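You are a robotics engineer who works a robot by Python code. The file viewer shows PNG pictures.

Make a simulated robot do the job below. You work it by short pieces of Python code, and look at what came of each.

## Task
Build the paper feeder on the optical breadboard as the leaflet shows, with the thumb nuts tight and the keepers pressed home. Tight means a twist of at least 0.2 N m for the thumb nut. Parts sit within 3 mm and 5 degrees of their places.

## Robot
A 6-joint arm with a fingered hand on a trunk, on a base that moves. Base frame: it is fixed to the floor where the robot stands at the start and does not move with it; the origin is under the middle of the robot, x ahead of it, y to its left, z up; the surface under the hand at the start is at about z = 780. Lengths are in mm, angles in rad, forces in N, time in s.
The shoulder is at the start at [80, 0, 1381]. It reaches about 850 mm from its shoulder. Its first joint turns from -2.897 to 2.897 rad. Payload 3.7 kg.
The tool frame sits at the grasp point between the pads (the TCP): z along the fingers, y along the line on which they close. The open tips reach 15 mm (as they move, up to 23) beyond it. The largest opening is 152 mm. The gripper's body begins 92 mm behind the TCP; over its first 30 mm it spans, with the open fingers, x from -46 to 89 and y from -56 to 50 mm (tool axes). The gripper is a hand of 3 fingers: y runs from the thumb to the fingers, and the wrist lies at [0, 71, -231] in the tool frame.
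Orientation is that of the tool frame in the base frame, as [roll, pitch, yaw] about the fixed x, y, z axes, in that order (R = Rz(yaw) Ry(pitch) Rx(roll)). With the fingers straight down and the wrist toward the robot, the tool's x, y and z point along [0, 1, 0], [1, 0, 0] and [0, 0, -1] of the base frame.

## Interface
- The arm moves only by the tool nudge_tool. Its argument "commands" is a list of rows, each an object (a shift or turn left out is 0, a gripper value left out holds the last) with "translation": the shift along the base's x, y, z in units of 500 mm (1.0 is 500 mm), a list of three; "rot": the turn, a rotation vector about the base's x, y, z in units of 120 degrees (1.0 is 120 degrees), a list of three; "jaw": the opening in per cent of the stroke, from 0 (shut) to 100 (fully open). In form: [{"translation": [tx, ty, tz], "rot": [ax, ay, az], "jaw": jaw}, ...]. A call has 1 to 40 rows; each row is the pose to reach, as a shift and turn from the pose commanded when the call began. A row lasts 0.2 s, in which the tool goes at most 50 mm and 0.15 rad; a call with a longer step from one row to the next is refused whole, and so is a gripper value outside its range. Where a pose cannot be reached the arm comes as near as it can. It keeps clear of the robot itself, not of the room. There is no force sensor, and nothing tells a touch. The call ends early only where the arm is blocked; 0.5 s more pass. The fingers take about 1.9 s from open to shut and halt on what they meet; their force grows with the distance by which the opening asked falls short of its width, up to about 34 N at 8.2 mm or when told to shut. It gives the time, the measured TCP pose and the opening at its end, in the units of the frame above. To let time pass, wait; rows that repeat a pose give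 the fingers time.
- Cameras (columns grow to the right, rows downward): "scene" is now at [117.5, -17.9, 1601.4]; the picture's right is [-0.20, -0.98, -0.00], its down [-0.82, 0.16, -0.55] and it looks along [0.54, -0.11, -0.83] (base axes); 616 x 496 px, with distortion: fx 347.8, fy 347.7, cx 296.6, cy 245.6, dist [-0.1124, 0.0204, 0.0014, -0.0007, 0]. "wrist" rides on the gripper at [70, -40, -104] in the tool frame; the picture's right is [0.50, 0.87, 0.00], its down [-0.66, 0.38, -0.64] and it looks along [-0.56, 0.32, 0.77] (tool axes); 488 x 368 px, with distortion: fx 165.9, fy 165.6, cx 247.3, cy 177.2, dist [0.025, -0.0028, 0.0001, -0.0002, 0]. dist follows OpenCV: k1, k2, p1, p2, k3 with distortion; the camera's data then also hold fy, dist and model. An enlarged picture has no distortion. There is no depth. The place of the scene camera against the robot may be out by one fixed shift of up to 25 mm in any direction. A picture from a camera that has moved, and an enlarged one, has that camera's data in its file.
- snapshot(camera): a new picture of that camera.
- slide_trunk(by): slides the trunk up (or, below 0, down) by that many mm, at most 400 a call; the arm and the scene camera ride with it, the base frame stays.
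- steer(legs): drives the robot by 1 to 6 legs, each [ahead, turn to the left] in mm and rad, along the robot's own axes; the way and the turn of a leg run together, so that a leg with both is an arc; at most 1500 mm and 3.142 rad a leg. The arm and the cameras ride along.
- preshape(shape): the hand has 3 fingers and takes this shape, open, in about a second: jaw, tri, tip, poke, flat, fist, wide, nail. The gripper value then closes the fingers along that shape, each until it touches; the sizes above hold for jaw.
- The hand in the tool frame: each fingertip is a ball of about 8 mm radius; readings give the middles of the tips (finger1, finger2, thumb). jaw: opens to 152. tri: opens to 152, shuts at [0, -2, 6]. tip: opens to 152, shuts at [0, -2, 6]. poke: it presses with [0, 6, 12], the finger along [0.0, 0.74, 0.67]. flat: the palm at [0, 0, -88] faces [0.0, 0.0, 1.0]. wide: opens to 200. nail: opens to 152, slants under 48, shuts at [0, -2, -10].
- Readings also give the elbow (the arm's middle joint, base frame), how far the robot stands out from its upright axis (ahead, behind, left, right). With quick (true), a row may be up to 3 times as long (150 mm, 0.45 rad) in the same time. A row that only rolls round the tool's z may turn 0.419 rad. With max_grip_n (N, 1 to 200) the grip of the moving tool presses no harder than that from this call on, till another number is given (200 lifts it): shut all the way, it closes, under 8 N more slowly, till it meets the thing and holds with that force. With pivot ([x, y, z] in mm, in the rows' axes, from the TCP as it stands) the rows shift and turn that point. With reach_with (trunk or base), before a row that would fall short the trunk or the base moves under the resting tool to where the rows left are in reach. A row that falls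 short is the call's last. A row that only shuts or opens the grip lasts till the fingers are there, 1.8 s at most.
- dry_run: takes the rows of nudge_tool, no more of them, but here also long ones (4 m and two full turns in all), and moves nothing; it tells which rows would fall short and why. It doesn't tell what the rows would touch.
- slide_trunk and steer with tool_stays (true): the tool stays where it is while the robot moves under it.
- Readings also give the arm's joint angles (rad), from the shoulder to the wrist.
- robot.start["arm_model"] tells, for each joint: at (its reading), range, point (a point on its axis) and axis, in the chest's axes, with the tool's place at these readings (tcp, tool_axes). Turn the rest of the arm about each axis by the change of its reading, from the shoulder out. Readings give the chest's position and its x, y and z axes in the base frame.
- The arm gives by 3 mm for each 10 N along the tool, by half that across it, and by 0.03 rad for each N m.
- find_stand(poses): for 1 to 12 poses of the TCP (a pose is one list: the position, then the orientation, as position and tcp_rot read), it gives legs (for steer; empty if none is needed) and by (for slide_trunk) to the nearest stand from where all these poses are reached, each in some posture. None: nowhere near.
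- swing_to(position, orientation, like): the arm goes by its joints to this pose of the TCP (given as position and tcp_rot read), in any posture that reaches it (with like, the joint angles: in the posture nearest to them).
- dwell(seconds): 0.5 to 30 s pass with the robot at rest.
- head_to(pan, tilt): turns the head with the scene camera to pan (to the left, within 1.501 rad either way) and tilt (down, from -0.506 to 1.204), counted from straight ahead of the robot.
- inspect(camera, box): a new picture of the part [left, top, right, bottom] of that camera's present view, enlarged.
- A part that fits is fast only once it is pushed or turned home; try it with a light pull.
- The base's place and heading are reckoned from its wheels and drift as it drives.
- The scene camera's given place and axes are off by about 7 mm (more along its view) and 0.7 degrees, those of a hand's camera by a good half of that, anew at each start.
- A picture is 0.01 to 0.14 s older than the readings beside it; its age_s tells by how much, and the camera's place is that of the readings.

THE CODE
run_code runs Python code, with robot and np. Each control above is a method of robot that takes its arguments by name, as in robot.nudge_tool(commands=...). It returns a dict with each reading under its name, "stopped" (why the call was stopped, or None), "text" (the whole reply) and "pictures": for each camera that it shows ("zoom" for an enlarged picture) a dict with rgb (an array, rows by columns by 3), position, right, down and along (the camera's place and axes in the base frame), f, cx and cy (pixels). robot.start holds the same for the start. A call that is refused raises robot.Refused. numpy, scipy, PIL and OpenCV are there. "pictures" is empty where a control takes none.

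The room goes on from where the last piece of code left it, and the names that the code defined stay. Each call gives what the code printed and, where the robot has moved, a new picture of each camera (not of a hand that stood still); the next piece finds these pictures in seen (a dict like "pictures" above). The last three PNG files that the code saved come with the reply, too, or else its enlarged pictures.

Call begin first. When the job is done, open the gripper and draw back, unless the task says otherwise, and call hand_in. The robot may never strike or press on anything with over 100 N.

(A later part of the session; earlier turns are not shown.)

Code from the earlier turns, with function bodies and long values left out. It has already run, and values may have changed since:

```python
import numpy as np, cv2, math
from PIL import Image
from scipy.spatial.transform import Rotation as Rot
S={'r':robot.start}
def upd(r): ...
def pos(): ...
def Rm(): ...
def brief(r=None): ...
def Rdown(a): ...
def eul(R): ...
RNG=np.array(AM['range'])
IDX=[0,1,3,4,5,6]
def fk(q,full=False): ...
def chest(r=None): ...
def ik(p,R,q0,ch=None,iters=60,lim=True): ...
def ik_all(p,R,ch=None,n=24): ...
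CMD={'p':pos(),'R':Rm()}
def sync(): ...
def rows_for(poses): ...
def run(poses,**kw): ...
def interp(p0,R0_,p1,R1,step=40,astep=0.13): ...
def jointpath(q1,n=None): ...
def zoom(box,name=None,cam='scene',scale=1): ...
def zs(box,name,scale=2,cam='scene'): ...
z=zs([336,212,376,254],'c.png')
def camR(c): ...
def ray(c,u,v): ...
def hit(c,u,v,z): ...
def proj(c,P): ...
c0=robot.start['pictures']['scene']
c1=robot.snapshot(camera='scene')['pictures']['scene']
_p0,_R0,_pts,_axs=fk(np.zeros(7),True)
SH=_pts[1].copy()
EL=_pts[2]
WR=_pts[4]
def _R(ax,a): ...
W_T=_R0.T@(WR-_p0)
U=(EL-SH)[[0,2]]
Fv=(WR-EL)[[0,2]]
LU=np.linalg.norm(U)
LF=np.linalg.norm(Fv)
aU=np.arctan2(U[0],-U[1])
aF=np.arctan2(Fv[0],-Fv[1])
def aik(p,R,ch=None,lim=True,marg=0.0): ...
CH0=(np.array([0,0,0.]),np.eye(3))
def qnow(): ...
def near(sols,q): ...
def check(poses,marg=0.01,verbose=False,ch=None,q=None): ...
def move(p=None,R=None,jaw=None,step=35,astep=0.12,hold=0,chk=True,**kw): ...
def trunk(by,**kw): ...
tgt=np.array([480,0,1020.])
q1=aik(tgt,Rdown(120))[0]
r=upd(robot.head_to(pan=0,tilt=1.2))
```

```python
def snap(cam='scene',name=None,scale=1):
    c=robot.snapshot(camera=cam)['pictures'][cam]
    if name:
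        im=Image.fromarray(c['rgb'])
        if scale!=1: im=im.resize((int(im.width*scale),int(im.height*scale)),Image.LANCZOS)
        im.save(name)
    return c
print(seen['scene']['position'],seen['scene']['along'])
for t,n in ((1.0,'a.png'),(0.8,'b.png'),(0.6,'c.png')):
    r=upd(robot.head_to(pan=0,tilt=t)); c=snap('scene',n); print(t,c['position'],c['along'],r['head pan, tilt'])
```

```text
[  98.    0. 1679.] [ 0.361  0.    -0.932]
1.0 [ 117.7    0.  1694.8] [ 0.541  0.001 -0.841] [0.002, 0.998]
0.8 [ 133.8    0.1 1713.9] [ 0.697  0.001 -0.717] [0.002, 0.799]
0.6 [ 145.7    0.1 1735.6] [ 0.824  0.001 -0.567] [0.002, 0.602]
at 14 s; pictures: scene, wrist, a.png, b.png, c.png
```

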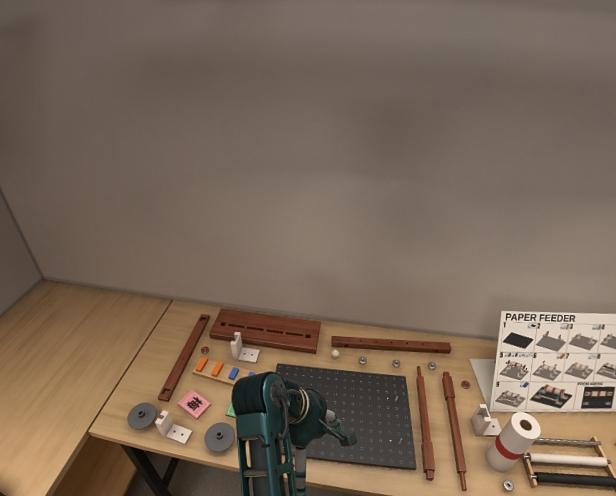

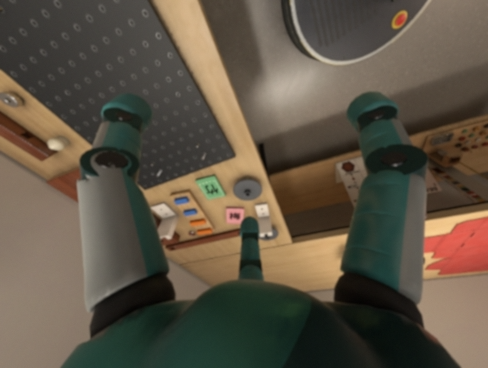

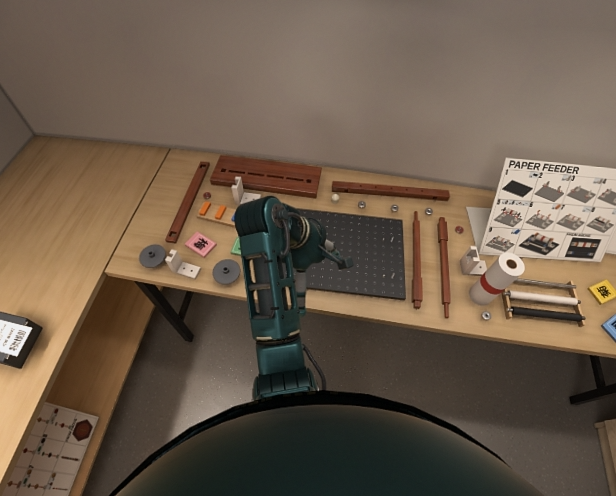

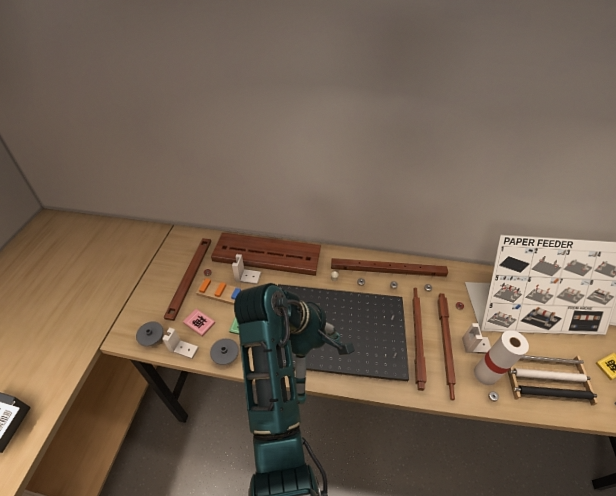

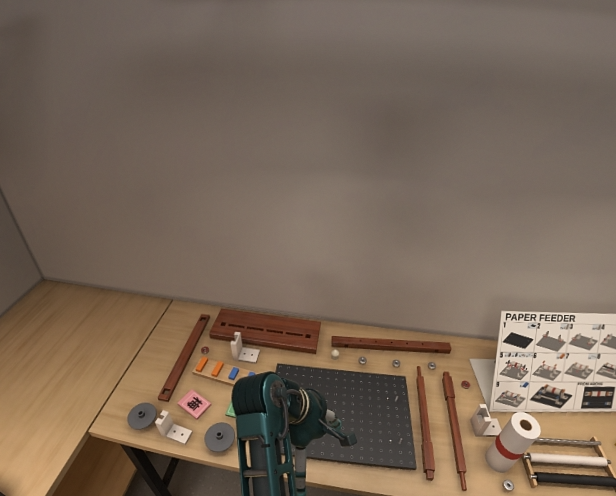

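```python
r=upd(robot.head_to(pan=0,tilt=0.9))
z=zoom([0,0,240,190],'a.png','wrist',2); print(z['rgb'].shape,{a:b for a,b in z.items() if a!='rgb'})
z=zoom([140,150,290,260],'b.png','wrist',2); print(z['rgb'].shape,z['f'])
z=zoom([230,0,488,190],'c.png','wrist',2); print(z['rgb'].shape,z['f'])
```

```text
(372, 488, 3) {'position': array([ 439.4,  -70.8, 1124.9]), 'right': array([-0.867,  0.498,  0.004]), 'down': array([0.384, 0.663, 0.642]), 'along': array([ 0.318,  0.559, -0.766]), 'f': 331.8, 'cx': 488.7, 'cy': 346.7, 'age_s': 0.028}
(372, 488, 3) 544.0
(372, 488, 3) 324.7
at 15 s; pictures: scene, wrist, a.png, b.png, c.png
```

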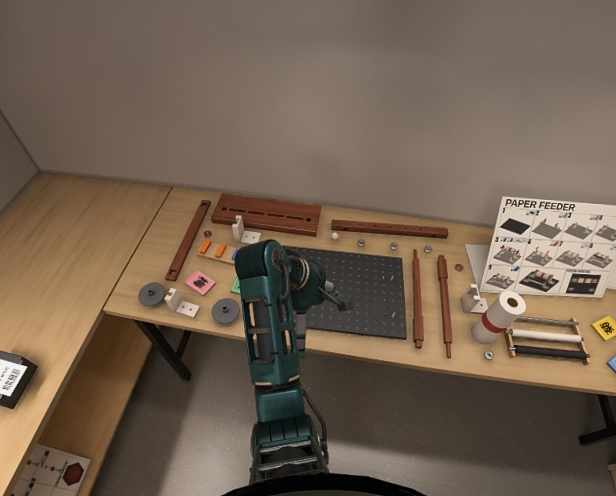

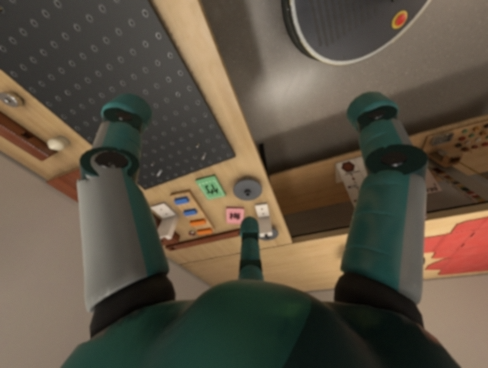

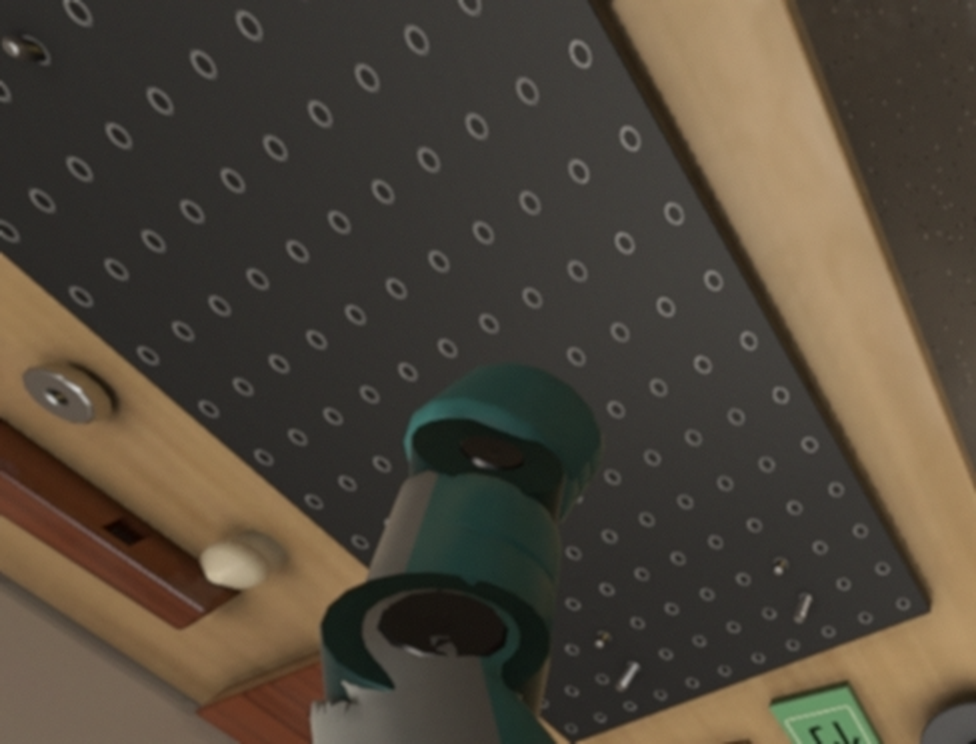

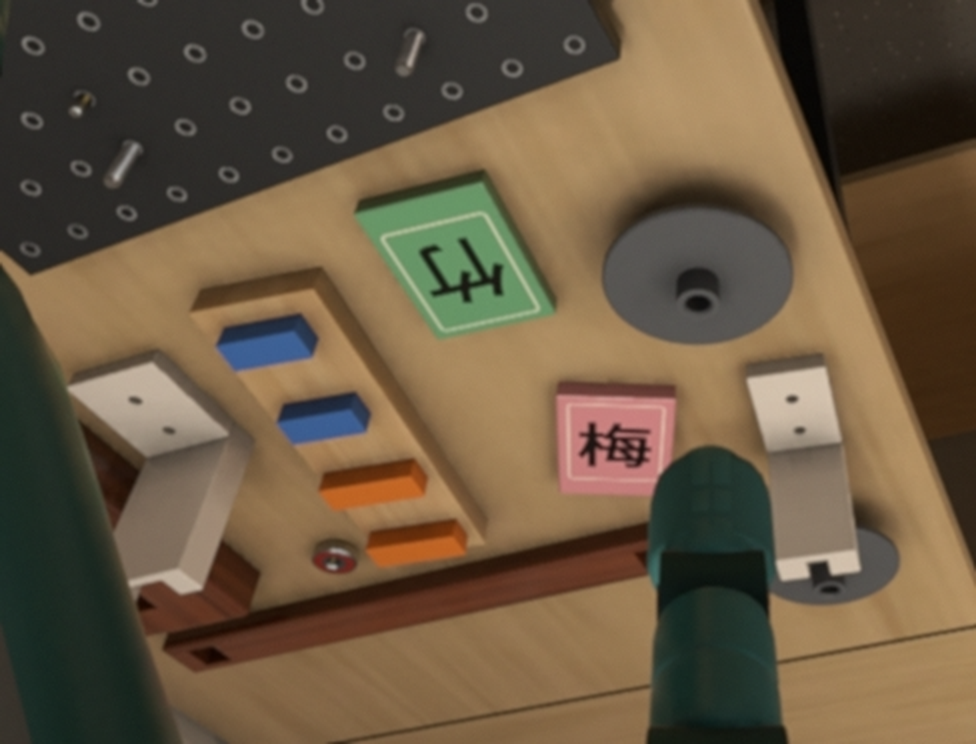

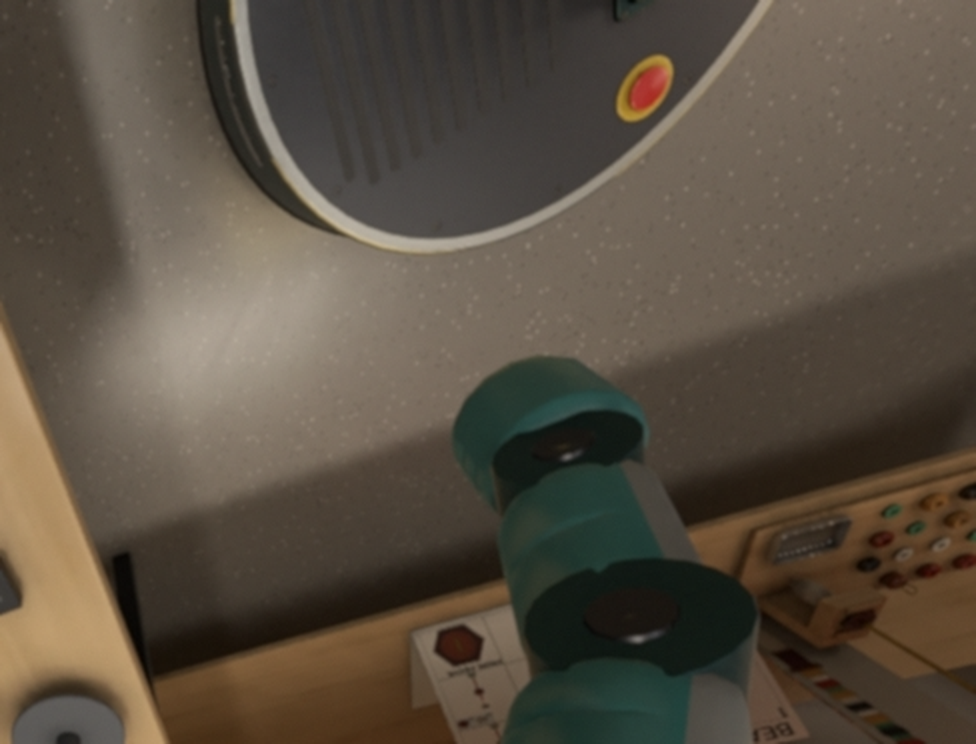

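```python
def swing(p,R,like=None):
    if like is None:
        so=[q for q in aik(p,R) if q[3]>0.23]
        like=near(so,qnow())
    r=upd(robot.swing_to(position=list(map(float,p)),orientation=eul(R),like=list(map(float,like)))); sync(); CMD['p']=np.array(p,float); CMD['R']=R
    if r['stopped'] or np.linalg.norm(pos()-p)>4: print(r['text']); sync()
    return r
r=swing([480,0,1020],Rdown(-120)); brief()
c=snap('wrist','a.png',2)
```

```text
t 20.1 pos [480.7, -0.5, 1019.8] rot [3.142, -0.001, -0.525] w 152.0 stop None q [0.166, 0.264, 0.0, 1.806, 0.654, -1.74, 2.155]
at 20 s; pictures: scene, wrist, a.png
```

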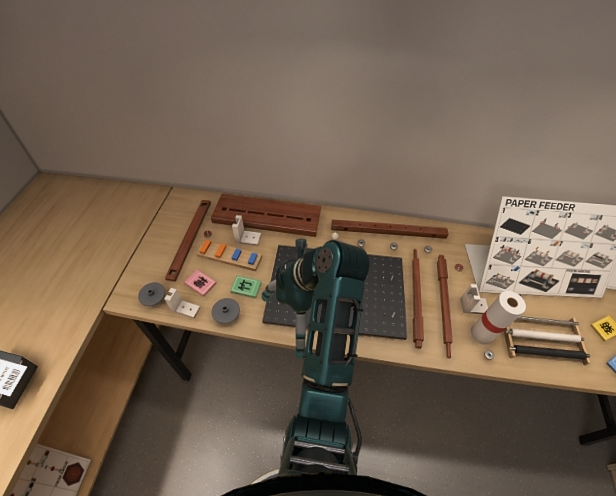

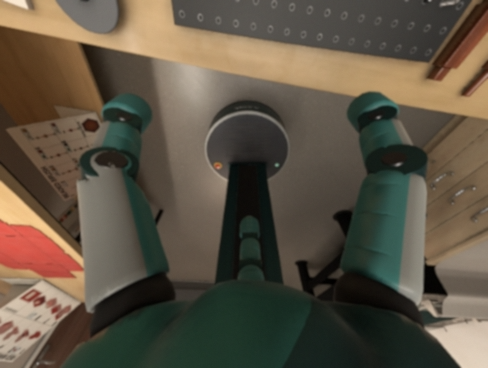

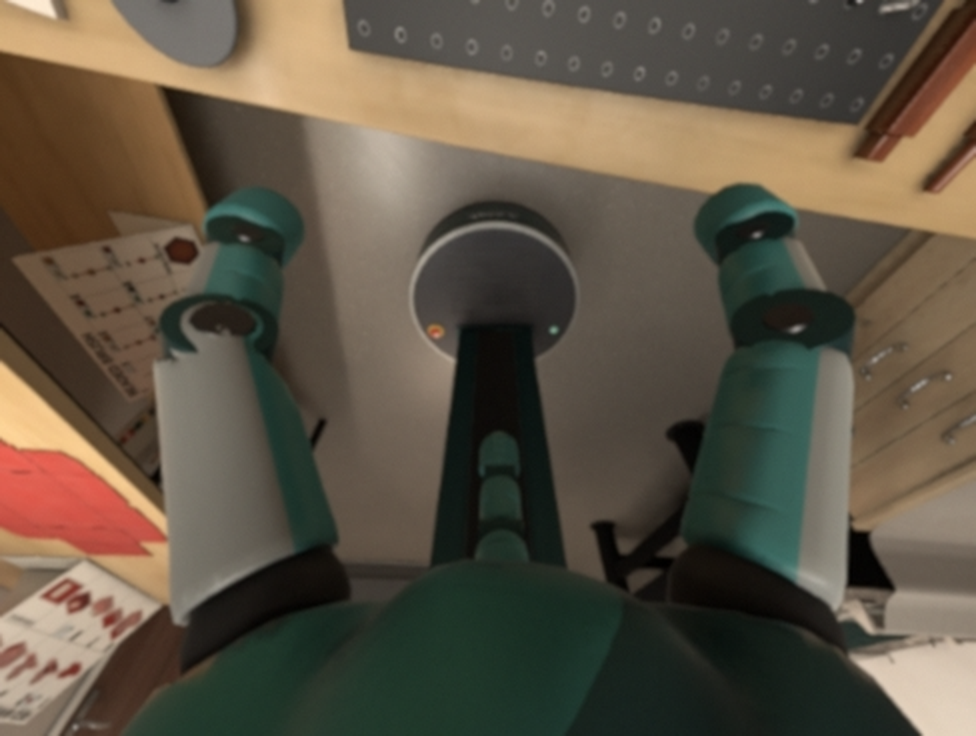

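```python
def steer(legs,**kw):
    r=upd(robot.steer(legs=[[float(a),float(b)] for a,b in legs],**kw)); sync()
    if r['stopped']: print(r['text'])
    return r
r=steer([[0,np.radians(-13)],[265,0],[0,np.radians(5)]]); print(r['text'])
```

```text
time_s: 23.6
position: [730.8, -132.9, 1019.1]
tcp_rot: [3.14, -0.006, -0.674]
width: 152.0
shape: jaw
fingertips: [[73.3, 41.2, 6.3], [-73.1, 41.9, 5.8], [-0.5, -84.6, 5.9]]
joint angles: [0.164, 0.264, 0.0, 1.81, 0.653, -1.742, 2.155]
elbow: [454.7, -108.8, 1155.5]
trunk travel left (down, up): [-836.0, 4.0]
robot x, y, heading: [254.5, -62.8, -0.154]
stands out: [589.0, 268.0, 304.0, 304.0]
chest position: [256.7, -63.0, 1476.9]
chest axes: [[0.9888, -0.1495, 0.0011], [0.1495, 0.9888, 0.0008], [-0.0012, -0.0006, 1.0]]
head pan, tilt: [0.0, 0.901]
at 24 s; pictures: scene, wrist
```

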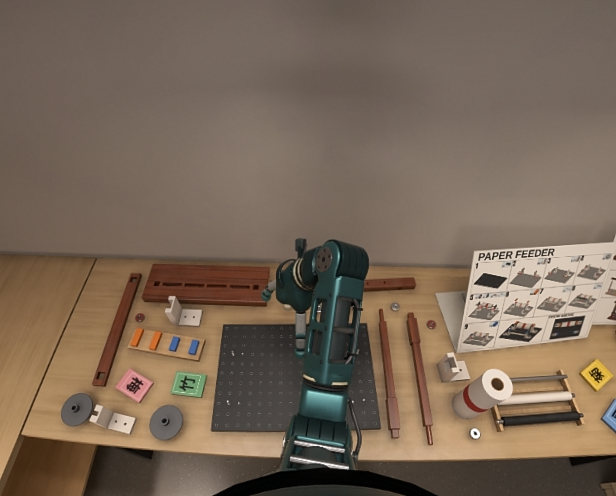

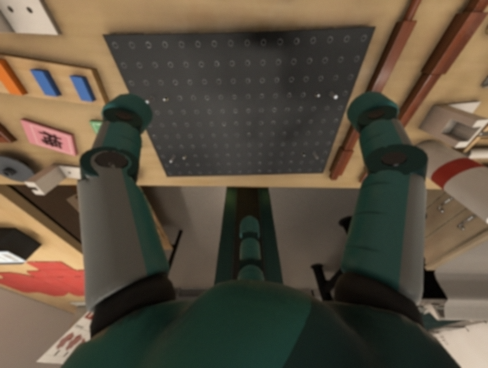

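```python
z=zoom([95,15,385,190],'a.png','wrist',2.5); print({a:b for a,b in z.items() if a!='rgb'})
c=seen['wrist']
for zz in (780,793):
  for uv in ((105,35),(375,26),(325,172),(167,176)): print(hit(c,*uv,zz))
```

```text
{'position': array([ 810.8, -145. , 1126.5]), 'right': array([-0.151, -0.989,  0.004]), 'down': array([-0.759,  0.118,  0.64 ]), 'along': array([-0.633,  0.094, -0.768]), 'f': 283.9, 'cx': 255.7, 'cy': 311.5, 'age_s': 0.046}
[844.093  72.221 780.   ]
[ 791.921 -340.242  780.   ]
[ 511.053 -308.258  780.   ]
[562.369 109.421 780.   ]
[842.844  64.071 793.   ]
[ 792.629 -332.917  793.   ]
[ 522.299 -302.133  793.   ]
[571.69   99.875 793.   ]
at 24 s; pictures: a.png
```

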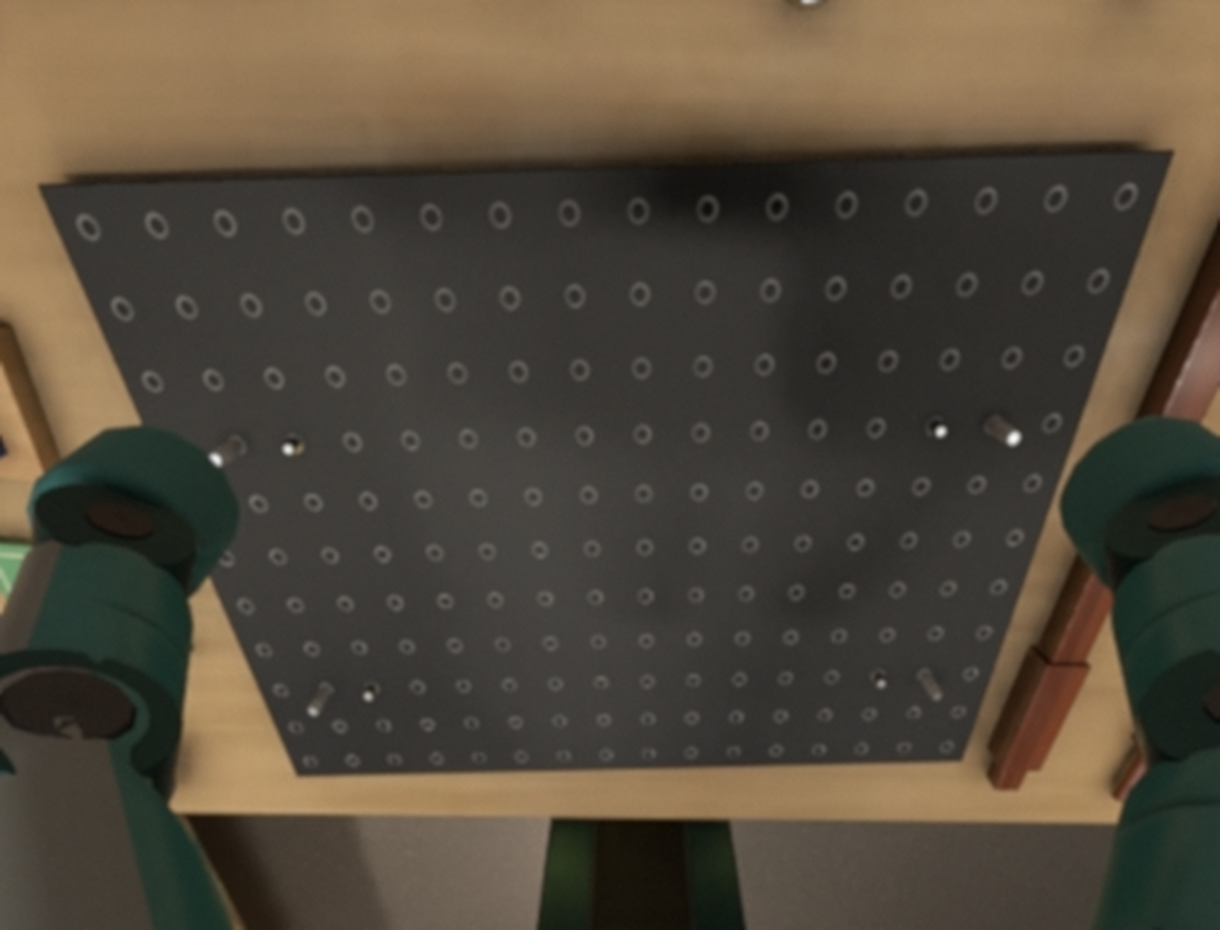

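```python
from scipy.optimize import least_squares
def T(R,p):
    M=np.eye(4); M[:3,:3]=R; M[:3,3]=p; return M
def Tv(v): return T(Rot.from_rotvec(v[3:6]).as_matrix(),v[:3])
def vT(M): return np.r_[M[:3,3],Rot.from_matrix(M[:3,:3]).as_rotvec()]
inv=np.linalg.inv
def ap(M,P): return np.array(P,float)@M[:3,:3].T+M[:3,3]
def camT(c): return T(camR(c),np.array(c['position'],float))
def Kd(c):
    K=np.array([[c['f'],0,c['cx']],[0,c.get('fy',c['f']),c['cy']],[0,0,1.]])
    d=np.array(c['dist'],float) if c.get('dist') is not None else np.zeros(5)
    return K,d
def pj(c,Tc,P):
    X=ap(inv(Tc),np.atleast_2d(P)); K,d=Kd(c)
    x=X[:,0]/X[:,2]; y=X[:,1]/X[:,2]; r2=x*x+y*y
    k=1+d[0]*r2+d[1]*r2*r2+d[4]*r2**3
    xd=x*k+2*d[2]*x*y+d[3]*(r2+2*x*x); yd=y*k+d[2]*(r2+2*y*y)+2*d[3]*x*y
    uv=np.c_[K[0,0]*xd+K[0,2],K[1,1]*yd+K[1,2]]
    uv[(X[:,2]<=1)|(r2>6)]=-1e4
    return uv
def rect(c,Tc,x0,x1,y0,y1,z,s=4):
    # top view: rows go down with -X, columns right with -Y
    xs=x1-(np.arange(int((x1-x0)*s))+0.5)/s; ys=y1-(np.arange(int((y1-y0)*s))+0.5)/s
    Y,X=np.meshgrid(ys,xs)
    uv=pj(c,Tc,np.c_[X.ravel(),Y.ravel(),np.full(X.size,z)]).astype(np.float32)
    return cv2.remap(c['rgb'],uv[:,0].reshape(X.shape),uv[:,1].reshape(X.shape),cv2.INTER_CUBIC,borderValue=(0,0,0))
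GRID=np.array([[125-25*i,187.5-25*j,0] for i in range(11) for j in range(16) if not (i in (3,8) and j in (1,2,13,14))],float)
_s=4; _yy,_xx=np.mgrid[-28:29,-28:29]/_s; _rr=np.hypot(_xx,_yy)
TPL=cv2.GaussianBlur(((_rr>2.7)&(_rr<4.0)).astype(np.float32),(0,0),2.0)
def rings(c,Tc,search=6,thr=0.6):
    im=rect(c,Tc,-150,150,-212.5,212.5,0,_s).astype(np.float32).mean(2)
    m=cv2.matchTemplate(im,TPL,cv2.TM_CCOEFF_NORMED)
    out=[];P=[]
    uv0=pj(c,Tc,GRID); H,W=c['rgb'].shape[:2]
    for g,u in zip(GRID,uv0):
        if not(6<u[0]<W-6 and 6<u[1]<H-6): continue
        r=(150-g[0])*_s-0.5-28; cc=(212.5-g[1])*_s-0.5-28; k=int(search*_s)
        r0=int(round(r))-k; c0=int(round(cc))-k
        w=m[max(r0,0):r0+2*k+1,max(c0,0):c0+2*k+1]; r0=max(r0,0); c0=max(c0,0)
        i,j=np.unravel_index(w.argmax(),w.shape)
        if w[i,j]<thr or i in(0,w.shape[0]-1) or j in (0,w.shape[1]-1): continue
        di=0.5*(w[i-1,j]-w[i+1,j])/(w[i-1,j]-2*w[i,j]+w[i+1,j]); dj=0.5*(w[i,j-1]-w[i,j+1])/(w[i,j-1]-2*w[i,j]+w[i,j+1])
        x=150-(r0+i+di+28+0.5)/_s; y=212.5-(c0+j+dj+28+0.5)/_s
        out.append(pj(c,Tc,[x,y,0])[0]); P.append(g)
    return np.array(P),np.array(out)
def pnp(obs,Tc):
    # obs: list of (c,P,uv) taken from one place
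    f=lambda v: np.concatenate([((pj(c,Tc@Tv(v),P)-uv)/c['f']*300).ravel() for c,P,uv in obs if len(P)])
    s=least_squares(f,np.zeros(6),loss='soft_l1',f_scale=0.2,x_scale=[1,1,1,.003,.003,.003])
    return Tc@Tv(s.x),np.median(np.abs(s.fun))
def locate(cs,Tc,search=8):
    for it in range(3):
        obs=[(c,)+rings(c,Tc,search if it==0 else 3) for c in cs]
        n=sum(len(o[1]) for o in obs)
        if n<8: return None,n,None,obs
        Tc,e=pnp(obs,Tc)
    return Tc,n,e,obs
TB=T(Rot.from_euler('z',-7.3,degrees=True).as_matrix(),[682.4,-117.8,793])
Tc,n,e,obs=locate([z],inv(TB)@camT(z)); print(n,e,vT(camT(z)@inv(Tc)))
Tc2,n,e,obs=locate([c],inv(TB)@camT(z)); print(n,e,vT(camT(z)@inv(Tc2)))
Image.fromarray(rect(z,Tc,-150,150,-212.5,212.5,0,2.5)).save('a.png')
```

```text
165 0.06215767976233398 [ 682.133 -116.018  796.701    0.003   -0.012   -0.129]
114 0.14993412696371466 [ 682.209 -115.803  796.781    0.002   -0.011   -0.129]
at 24 s; pictures: a.png
```

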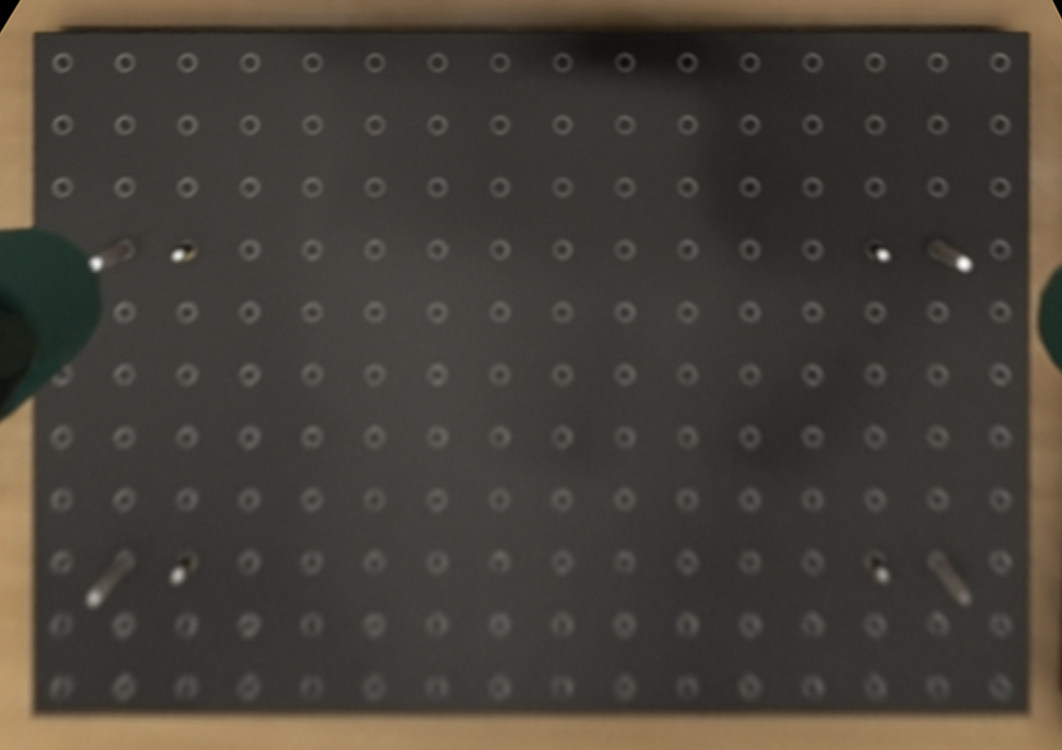

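```python
TB=T(Rot.from_euler('z',-0.129).as_matrix(),[682.1,-116,794])
def toolT(r=None):
    r=r or S['r']; return T(Rot.from_euler('xyz',r['tcp_rot']).as_matrix(),r['position'])
def RB(a,tx=0,ty=0):
    return Rot.from_euler('xy',[tx,ty],degrees=True).as_matrix()@Rdown(a)
def W(p,R): return ap(TB,p),TB[:3,:3]@R
def mv(p=None,R=None,**kw):
    return move(None if p is None else ap(TB,p),None if R is None else TB[:3,:3]@R,**kw)
def cmdB():
    M=inv(TB)@T(CMD['R'],CMD['p']); return M[:3,3],M[:3,:3]
CAL=[]
def calshot():
    c=snap('wrist')
    zs_=[zoom(b,None,'wrist') for b in ([0,0,244,184],[244,0,488,184],[125,100,370,284])]
    Tc,n,e,obs=locate(zs_,inv(TB)@camT(c),search=9)
    if Tc is None: print('no rings'); return
    CAL.append(dict(nom=camT(c),Tc=Tc,tool=toolT(),cmd=T(CMD['R'],CMD['p']),q=qnow(),obs=[({k:v for k,v in o[0].items() if k!='rgb'},o[1],o[2]) for o in obs],ch=chest()))
    print(n,round(e,3),vT(camT(c)@inv(Tc)),'cmd err',vT(inv(T(CMD['R'],CMD['p']))@toolT()),'nom',vT(inv(toolT())@camT(c)))
calshot()
for p,R in [([40,0,140],RB(-120)),([20,60,110],RB(-80)),([20,-80,110],RB(-160)),([0,0,120],RB(-120,0,-22)),([0,0,130],RB(-120,22,0)),([0,0,130],RB(-120,-22,0)),([20,0,110],RB(-120,0,10))]:
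    try: mv(p,R)
    except RuntimeError as ex: print('skip',p); continue
    calshot()
```

```text
271 0.071 [ 682.02  -116.125  797.068    0.004   -0.01    -0.129] cmd err [ 0.  0.  0.  0. -0. -0.] nom [  70.701  -40.305 -107.042   -0.633   -0.367    1.004]
238 0.067 [ 680.581 -116.406  797.291    0.005   -0.008   -0.128] cmd err [ 3.732 -0.77  -2.6   -0.004 -0.001  0.   ] nom [  69.443  -41.368 -104.319   -0.635   -0.366    1.002]
193 0.067 [ 682.226 -117.241  796.521    0.008   -0.003   -0.128] cmd err [ 1.93   2.619 -1.5   -0.005  0.001  0.001] nom [  70.514  -40.397 -103.916   -0.636   -0.366    1.002]
194 0.059 [ 679.533 -118.222  797.006   -0.001   -0.012   -0.128] cmd err [ 0.671 -3.495 -0.4    0.    -0.008 -0.001] nom [  70.111  -39.46  -105.848   -0.633   -0.367    1.004]
190 0.052 [ 680.931 -116.803  796.532    0.003   -0.007   -0.127] cmd err [ 1.647 -0.372  0.22  -0.    -0.002  0.002] nom [  69.518  -40.396 -104.885   -0.631   -0.366    1.004]
186 0.073 [ 681.399 -115.333  795.971    0.003   -0.01    -0.13 ] cmd err [ 1.262 -2.618 -1.604  0.005 -0.003 -0.001] nom [  69.471  -39.858 -103.86    -0.634   -0.364    1.002]
192 0.065 [ 680.942 -117.102  797.976    0.005   -0.007   -0.125] cmd err [ 2.293 -1.625 -1.939 -0.001 -0.008  0.002] nom [  69.842  -38.968 -104.352   -0.631   -0.364    1.003]
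218 0.081 [ 681.109 -117.445  796.117    0.004   -0.008   -0.129] cmd err [ 2.043 -1.559 -1.363  0.004 -0.002 -0.   ] nom [  70.561  -39.73  -104.108   -0.634   -0.365    1.003]
at 35 s; pictures: scene, wrist, 081_zoom.png, 082_zoom.png, 083_zoom.png
```

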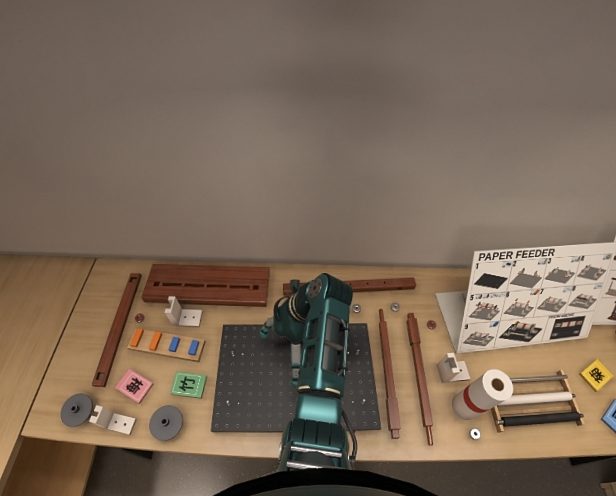

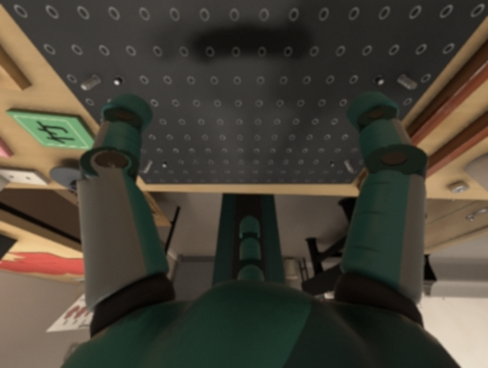

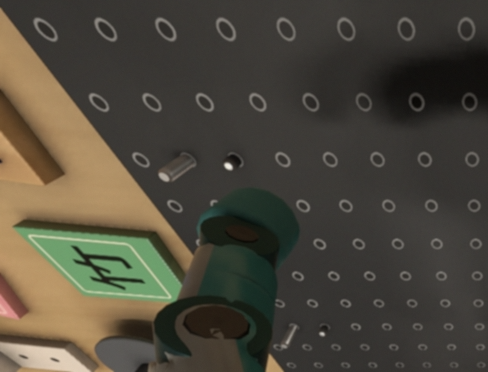

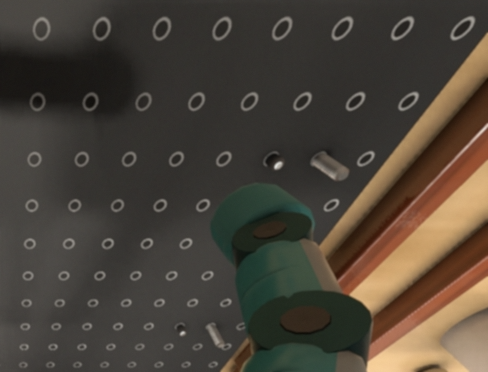

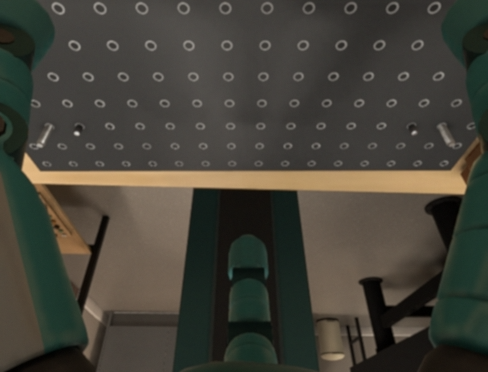

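```python
def dwell(t=0.5): return upd(robot.dwell(seconds=t))
for i in range(3):
    dwell(); c=snap('wrist'); print(S['r']['position'],S['r']['tcp_rot'],c['position'],vT(inv(toolT())@camT(c)),S['r']['chest position'],S['r']['joint angles'])
print(CMD['p'])
mv([20,0,110],RB(-120))
for i in range(4):
    c=snap('wrist'); print(S['r']['time_s'],S['r']['position'],S['r']['tcp_rot'],c['position'],vT(inv(toolT())@camT(c)),S['r']['chest position'],S['r']['joint angles']); 
    zz=zoom([100,0,400,190],None,'wrist'); Tc,n,e,obs=locate([zz],inv(TB)@camT(c)); print('   ',vT(Tc))
    dwell()
print(CMD['p'])
print(S['r']['text'])
```

```text
[704.7, -118.6, 904.9] [3.056, 0.15, -0.658] [ 799.8 -131.4  994.3] [  68.78   -39.236 -104.547   -0.634   -0.367    1.003] [259.2, -62.0, 1476.3] [0.134, 0.241, 0.0, 1.407, 0.618, -1.538, 2.005]
[704.5, -118.5, 905.0] [3.056, 0.15, -0.658] [ 799.6 -131.2  994.3] [  68.734  -39.324 -104.446   -0.634   -0.366    1.003] [257.7, -61.3, 1475.7] [0.134, 0.241, 0.0, 1.407, 0.618, -1.538, 2.005]
[704.4, -118.5, 905.0] [3.056, 0.15, -0.658] [ 799.5 -131.2  994.3] [  68.734  -39.324 -104.446   -0.634   -0.366    1.003] [257.7, -61.3, 1475.7] [0.134, 0.241, 0.0, 1.407, 0.618, -1.538, 2.005]
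[ 701.934 -118.573  904.   ]
37.8 [703.6, -118.8, 904.4] [3.141, -0.003, -0.652] [ 783.1 -128.6 1010.1] [  69.456  -40.387 -105.516   -0.634   -0.366    1.004] [258.1, -61.9, 1475.7] [0.15, 0.119, 0.0, 1.566, 0.653, -1.438, 1.915]
    [105.056   2.33  213.092   1.803  -1.812  -0.662]
38.3 [703.5, -118.8, 904.3] [3.14, -0.001, -0.652] [ 783.2 -128.6 1009.8] [  69.403  -40.402 -105.495   -0.633   -0.366    1.003] [258.2, -61.9, 1475.7] [0.15, 0.12, 0.0, 1.566, 0.651, -1.438, 1.916]
    [105.388   2.371 212.659   1.802  -1.81   -0.664]
38.8 [703.8, -118.9, 904.1] [3.14, -0.001, -0.652] [ 783.3 -130.9 1009.2] [  70.579  -38.533 -105.091   -0.635   -0.365    1.003] [258.6, -62.0, 1475.7] [0.15, 0.12, 0.0, 1.564, 0.651, -1.438, 1.916]
    [105.784   2.351 212.46    1.802  -1.81   -0.664]
39.3 [703.9, -118.9, 904.1] [3.14, -0.001, -0.652] [ 783.4 -131.  1009.1] [  70.639  -38.454 -104.991   -0.635   -0.365    1.003] [258.4, -61.5, 1476.3] [0.15, 0.12, 0.0, 1.566, 0.651, -1.438, 1.916]
    [105.872   2.338 212.409   1.802  -1.81   -0.664]
[ 701.934 -118.573  904.   ]
time_s: 39.8
position: [703.9, -118.9, 904.1]
tcp_rot: [3.14, -0.001, -0.652]
width: 152.0
shape: jaw
fingertips: [[73.3, 41.2, 6.3], [-73.1, 41.9, 5.8], [-0.5, -84.6, 5.9]]
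joint angles: [0.15, 0.12, 0.0, 1.566, 0.651, -1.438, 1.916]
elbow: [408.7, -93.1, 1140.3]
trunk travel left (down, up): [-836.0, 4.0]
robot x, y, heading: [254.6, -62.9, -0.154]
stands out: [560.0, 268.0, 304.0, 304.0]
chest position: [258.4, -61.5, 1476.3]
chest axes: [[0.9887, -0.15, -0.0001], [0.15, 0.9887, 0.0], [0.0001, 0.0, 1.0]]
head pan, tilt: [0.002, 0.901]
at 40 s; pictures: scene, wrist, 096_zoom.png, 099_zoom.png, 102_zoom.png
```

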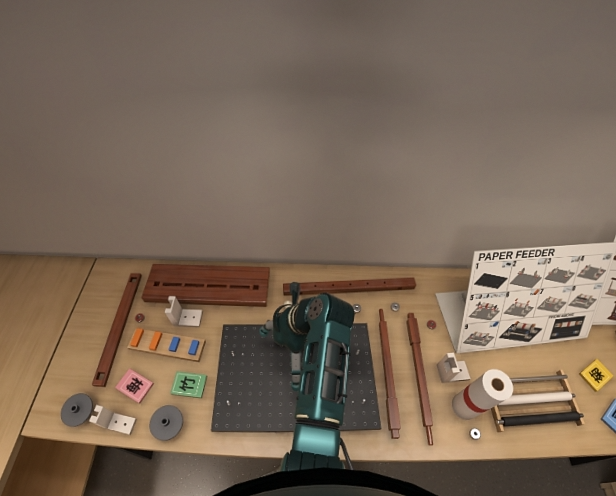

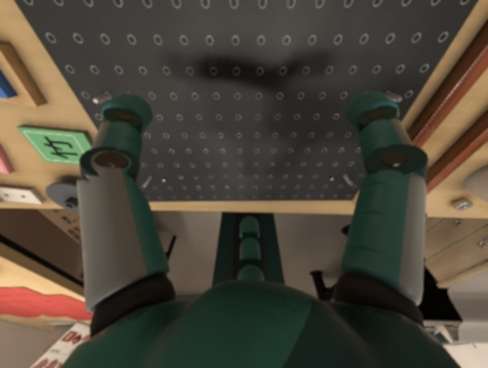

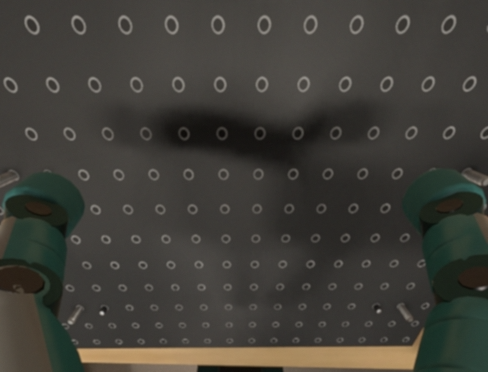

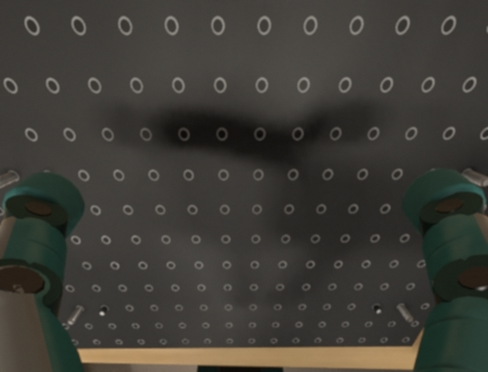

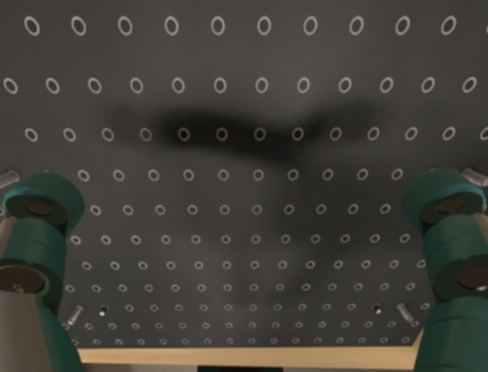

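```python
CAL=[]
def calshot():
    dwell(1.2)
    c=snap('wrist')
    zs_=[zoom(b,None,'wrist') for b in ([0,0,244,184],[244,0,488,184],[125,100,370,284])]
    Tc,n,e,obs=locate(zs_,inv(TB)@camT(c),search=9)
    if Tc is None: print('no rings'); return
    CAL.append(dict(nom=camT(c),Tc=Tc,tool=toolT(),cmd=T(CMD['R'],CMD['p']),q=qnow(),obs=[({k:v for k,v in o[0].items() if k!='rgb'},o[1],o[2]) for o in obs],ch=chest()))
    print(n,round(e,3),vT(camT(c)@inv(Tc)),'cmd err',pos()-CMD['p'],Rot.from_matrix(Rm()@CMD['R'].T).as_rotvec())
def tour(lst):
  for p,R in lst:
    try: mv(p,R)
    except RuntimeError as ex: print('skip',p); continue
    calshot()
tour([([20,0,110],RB(-120)),([20,60,80],RB(-70)),([20,-80,80],RB(-165)),([0,0,120],RB(-120,0,-25)),([0,0,110],RB(-120,25,0)),([0,0,110],RB(-120,-25,0)),([20,0,90],RB(-120,0,15)),([-30,100,60],RB(-90)),([50,-120,60],RB(-150)),([50,120,70],RB(-100,0,-15)),([0,0,200],RB(-120))])
r=swing(*W([0,0,200],RB(120)))
tour([([-20,0,110],RB(120)),([-40,-60,80],RB(70)),([20,-50,80],RB(165)),([0,-50,120],RB(120,0,-25)),([0,-50,110],RB(120,25,0)),([0,-50,110],RB(120,-25,0)),([-20,-50,90],RB(120,0,15)),([-70,-100,60],RB(90)),([50,50,60],RB(150)),([0,-120,70],RB(100,0,-15)),([0,-50,200],RB(120))])
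```

```text
195 0.07 [ 680.439 -119.119  795.834    0.004   -0.009   -0.127] cmd err [ 1.966 -0.327  0.1  ] [-0.002  0.     0.001]
175 0.07 [ 680.853 -114.737  795.954    0.01    -0.002   -0.127] cmd err [ 2.148 -1.029  2.5  ] [-0.005 -0.003 -0.001]
172 0.056 [ 678.271 -118.791  797.134   -0.004   -0.011   -0.128] cmd err [1.958 0.008 1.8  ] [ 0.001  0.004 -0.001]
191 0.048 [ 681.847 -116.32   797.513    0.002   -0.007   -0.126] cmd err [ 1.7 -1.7  1.7] [-0.001 -0.002 -0.005]
177 0.077 [ 681.613 -116.348  796.745    0.005   -0.01    -0.131] cmd err [ 1.6 -0.8  2.4] [-0.001  0.002  0.002]
177 0.064 [ 680.727 -118.131  797.39     0.005   -0.006   -0.124] cmd err [ 2.2 -0.4  1. ] [ 0.004 -0.003 -0.004]
195 0.084 [ 679.711 -116.009  796.232    0.006   -0.01    -0.13 ] cmd err [ 1.666 -0.127  0.5  ] [-0.001  0.002 -0.004]
138 0.071 [ 682.422 -116.408  796.185    0.008   -0.004   -0.127] cmd err [1.186 0.372 1.5  ] [ 0.002  0.003 -0.002]
147 0.057 [ 678.806 -117.345  796.52    -0.001   -0.011   -0.128] cmd err [ 4.053 -2.465  0.9  ] [ 0.003 -0.002 -0.002]
149 0.058 [ 682.151 -116.828  795.607    0.007   -0.006   -0.126] cmd err [ 0.278 -2.071  0.5  ] [-0.002  0.001 -0.003]
221 0.072 [ 681.755 -115.3    796.238    0.004   -0.009   -0.128] cmd err [ 2.3 -0.7  3.2] [ 0.004 -0.002  0.004]
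186 0.088 [ 676.845 -115.763  796.123   -0.009   -0.001   -0.128] cmd err [ 0.834 -1.173  1.5  ] [ 0.    -0.002 -0.002]
179 0.06 [ 677.095 -112.707  796.266   -0.004    0.006   -0.128] cmd err [ 0.086 -0.044 -1.   ] [0.    0.004 0.   ]
178 0.055 [ 678.224 -116.083  795.558   -0.006   -0.009   -0.127] cmd err [ 1.098 -0.943  0.2  ] [ 0.     0.001 -0.004]
167 0.075 [ 679.137 -117.16   795.584   -0.011   -0.      -0.132] cmd err [ 0.732  0.185 -0.5  ] [ 0.002 -0.004  0.005]
206 0.078 [ 677.993 -114.646  796.289   -0.012   -0.002   -0.127] cmd err [-0.068  1.785  0.9  ] [-0.003 -0.001 -0.   ]
169 0.065 [ 677.589 -118.279  795.422   -0.01     0.003   -0.128] cmd err [ 0.332  0.085 -0.4  ] [ 0.003  0.002 -0.001]
180 0.059 [ 676.325 -114.911  796.624   -0.007   -0.      -0.125] cmd err [-0.134 -0.688  1.   ] [ 0.001 -0.003 -0.002]
161 0.053 [ 677.444 -115.259  796.291   -0.008    0.005   -0.127] cmd err [ 1.483 -0.636  0.3  ] [ 0.002 -0.001  0.003]
122 0.081 [ 677.975 -116.947  797.279   -0.01    -0.006   -0.127] cmd err [ 1.183 -0.152 -0.5  ] [0.    0.002 0.001]
157 0.059 [ 677.442 -115.464  795.426   -0.013    0.004   -0.13 ] cmd err [-0.363  0.003  0.6  ] [-0.001  0.002  0.004]
235 0.08 [ 677.225 -117.486  795.4     -0.01     0.      -0.126] cmd err [-1.668 -0.015 -1.4  ] [-0.001  0.004 -0.003]
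at 112 s; pictures: scene, wrist, 235_zoom.png, 236_zoom.png, 237_zoom.png
```

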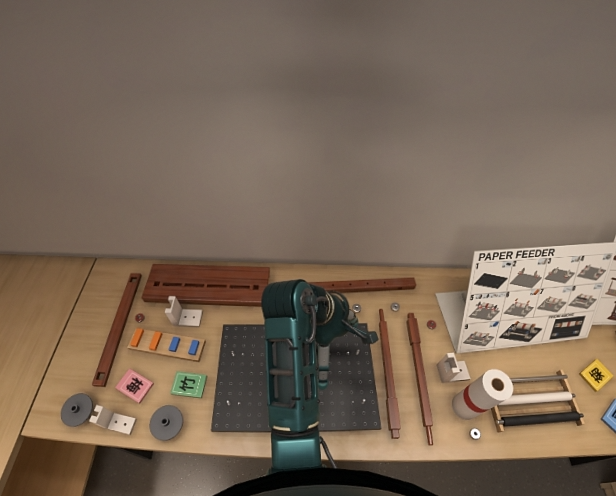

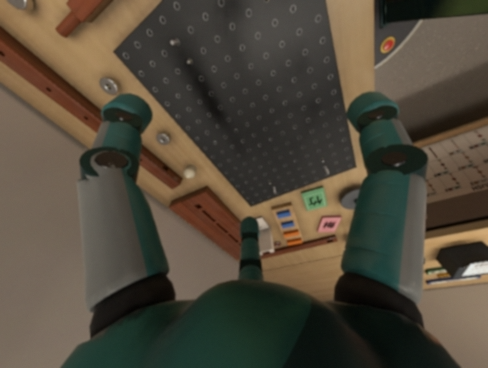

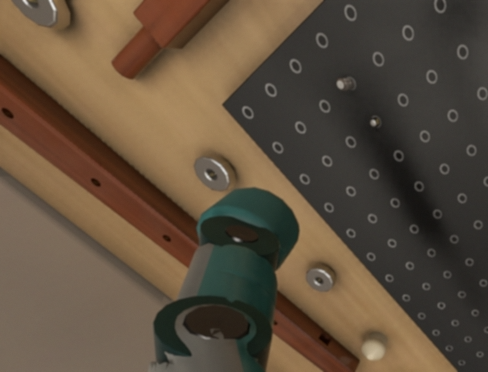

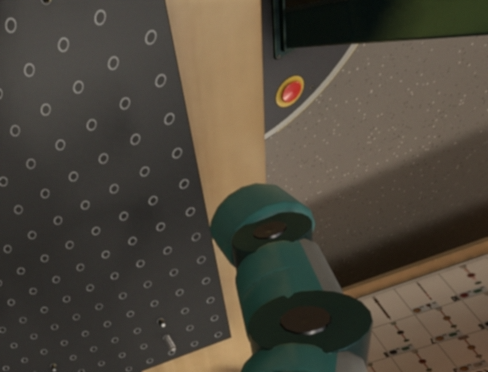

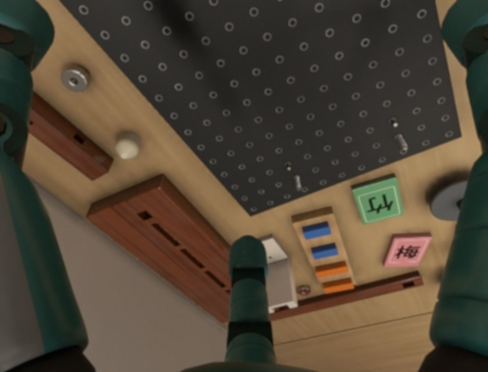

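```python
Mn=np.array([[0.50,0.87,0],[-0.66,0.38,-0.64],[-0.56,0.32,0.77]]).T
XN=Tv(np.mean([vT(inv(k['tool'])@k['nom']) for k in CAL],0)); print('nominal',vT(XN))
def fit(key,extra=False):
    def f(v):
        X=XN@Tv(v[:6]); B=TB@Tv(v[6:12]); out=[]
        for i,k in enumerate(CAL):
            tl=k[key].copy()
            if extra and i<11: tl[:3,3]+=v[12:15]
            e=vT(inv(tl)@B@k['Tc']@inv(X)); out.append(np.r_[e[:3],e[3:]*300])
        return np.concatenate(out)
    s=least_squares(f,np.zeros(15 if extra else 12),x_scale=[1,1,1,.003,.003,.003]*2+([1,1,1] if extra else []))
    print(key,'X',vT(XN@Tv(s.x[:6])),'dX',s.x[:6],'B',vT(TB@Tv(s.x[6:12])),s.x[12:]); print('rms',s.fun.reshape(-1,6).std(0))
    return XN@Tv(s.x[:6]),TB@Tv(s.x[6:12]),s
X1,B1,s1=fit('tool'); X2,B2,s2=fit('cmd',True); X3,B3,s3=fit('nom')
print(s2.fun.reshape(-1,6))
```

```text
nominal [  69.977  -40.518 -104.439   -0.634   -0.365    1.002]
tool X [  69.129  -42.257 -105.752   -0.643   -0.367    1.009] dX [-1.93   0.742 -1.093 -0.009  0.     0.008] B [ 679.843 -115.321  798.634   -0.       0.      -0.134] []
rms [0.376 0.674 0.586 0.313 0.331 0.302]
cmd X [  69.169  -42.38  -105.487   -0.644   -0.368    1.011] dX [-2.016  0.498 -0.951 -0.009 -0.     0.01 ] B [ 679.704 -115.28   798.365   -0.       0.      -0.135] [ 1.754 -0.93   1.425]
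rms [0.696 0.611 0.627 0.618 0.653 0.737]
nom X [-1.695  1.576 -2.027 -0.008  0.     0.008] dX [  0.555  -2.332 131.876   0.627   0.367  -0.992] B [ 679.283 -115.548  799.882   -0.      -0.      -0.133] []
rms [0.839 0.396 0.623 0.317 0.224 0.218]
[[-0.293 -0.394  0.138 -0.605 -0.099 -0.099]
 [ 0.977 -0.058 -0.245 -0.966  0.333  0.716]
 [-0.181  0.287  0.364 -0.747  0.249 -0.096]
 [ 0.536  0.11  -0.693 -0.034  1.5    0.589]
 [-0.46   0.401  0.103 -0.205 -0.455 -0.251]
 [ 0.277  0.196  0.099  1.271 -0.642  1.219]
 [ 0.063 -0.321  0.494 -0.48  -0.41   0.917]
 [-0.72  -1.362  0.683  0.635 -0.643  0.46 ]
 [ 1.419 -0.585  0.537  0.651 -0.294  0.375]
 [-1.027  1.986  0.315 -0.061  0.077  0.033]
 [ 0.008 -1.015 -1.967  1.175 -0.419 -0.792]
 [-0.634 -0.072 -0.553  0.309 -0.41   0.66 ]
 [ 0.305 -0.321  0.655  0.274  1.016 -0.153]
 [ 0.552  0.009 -0.695 -0.469  0.571  0.766]
 [ 0.017 -0.138  0.277 -0.121 -1.201 -1.212]
 [-0.49   0.351 -0.154  0.732 -0.178 -0.222]
 [-0.157  0.266  0.433 -0.934  1.045  0.244]
 [ 0.175  0.257  0.078  0.287 -0.491 -0.032]
 [-1.549  0.026 -0.132 -0.558 -0.515 -1.649]
 [-0.397  0.204  0.461 -0.32  -0.159 -0.392]
 [ 0.284 -0.056 -0.882 -0.161  0.233 -1.442]
 [ 1.294  0.249  0.665  0.325  0.891  0.361]]
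at 112 s; pictures: none, as the robot has not moved
```

```python
def f(v):
    X=XN@Tv(v[:6]); B=TB@Tv(v[6:12]); out=[]
    for i,k in enumerate(CAL):
        Tc=k['Tc'].copy(); Tc[:3,3]*=v[12]
        e=vT(inv(k['tool'])@B@Tc@inv(X)); out.append(np.r_[e[:3],e[3:]*300])
    return np.concatenate(out)
s=least_squares(f,np.r_[np.zeros(12),1],x_scale=[1,1,1,.003,.003,.003]*2+[.003]); print(s.x, np.sqrt(np.diag(inv(s.jac.T@s.jac)))*s.fun.std())
XC=X1.copy(); TB=B1.copy(); TB[:3,:3]=Rot.from_euler('z',vT(B1)[5]).as_matrix()
def wcam():  # wrist camera pose in board frame from readings
    return inv(TB)@toolT()@XC
# move the arm aside so that the head camera sees the board
r=mv([-150,260,200],RB(165)); dwell(1)
SC=[]
for pan,tilt in ((0,0.9),(-0.4,0.85),(0.3,0.8),(0,0.95)):
    upd(robot.head_to(pan=pan,tilt=tilt)); dwell(0.5)
    c=snap('scene'); uv=pj(c,inv(TB)@camT(c),[[150,220,0],[150,-220,0],[-150,220,0],[-150,-220,0]])
    zz=zoom([uv[:,0].min(),uv[:,1].min(),uv[:,0].max(),min(496,uv[:,1].max())],'a.png')
    Tc,n,e,obs=locate([zz],inv(TB)@camT(c),search=11)
    print(n,e,vT(inv(camT(c))@TB@Tc), (TB@Tc)[:3,3]-c['position']); SC.append((camT(c),Tc,zz,obs))
Image.fromarray(rect(zz,Tc,-150,150,-212.5,212.5,0,2.5)).save('b.png')
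Image.fromarray(rect(zz,inv(TB)@camT(c),-150,150,-212.5,212.5,0,2.5)).save('c.png')
```

```text
[-1.856  0.823 -0.734 -0.009  0.     0.008 -2.355  0.351  4.903 -0.     0.    -0.005  0.998] [0.173 0.273 0.372 0.    0.001 0.001 0.114 0.112 0.42  0.    0.    0.001 0.001]
168 0.006512870064048 [-7.12   6.762 23.282  0.003 -0.002 -0.004] [ 10.127   5.671 -22.444]
168 0.01030170546011024 [-7.561  8.826 20.814  0.002 -0.001 -0.005] [  9.976   2.764 -21.473]
165 0.006002776412027459 [-5.966  6.586 23.918  0.003 -0.002 -0.004] [ 10.956   7.689 -21.723]
168 0.005834277416940771 [-7.096  6.172 23.685  0.003 -0.002 -0.004] [  9.701   5.72  -22.86 ]
at 122 s; pictures: scene, wrist, a.png, b.png, c.png
```

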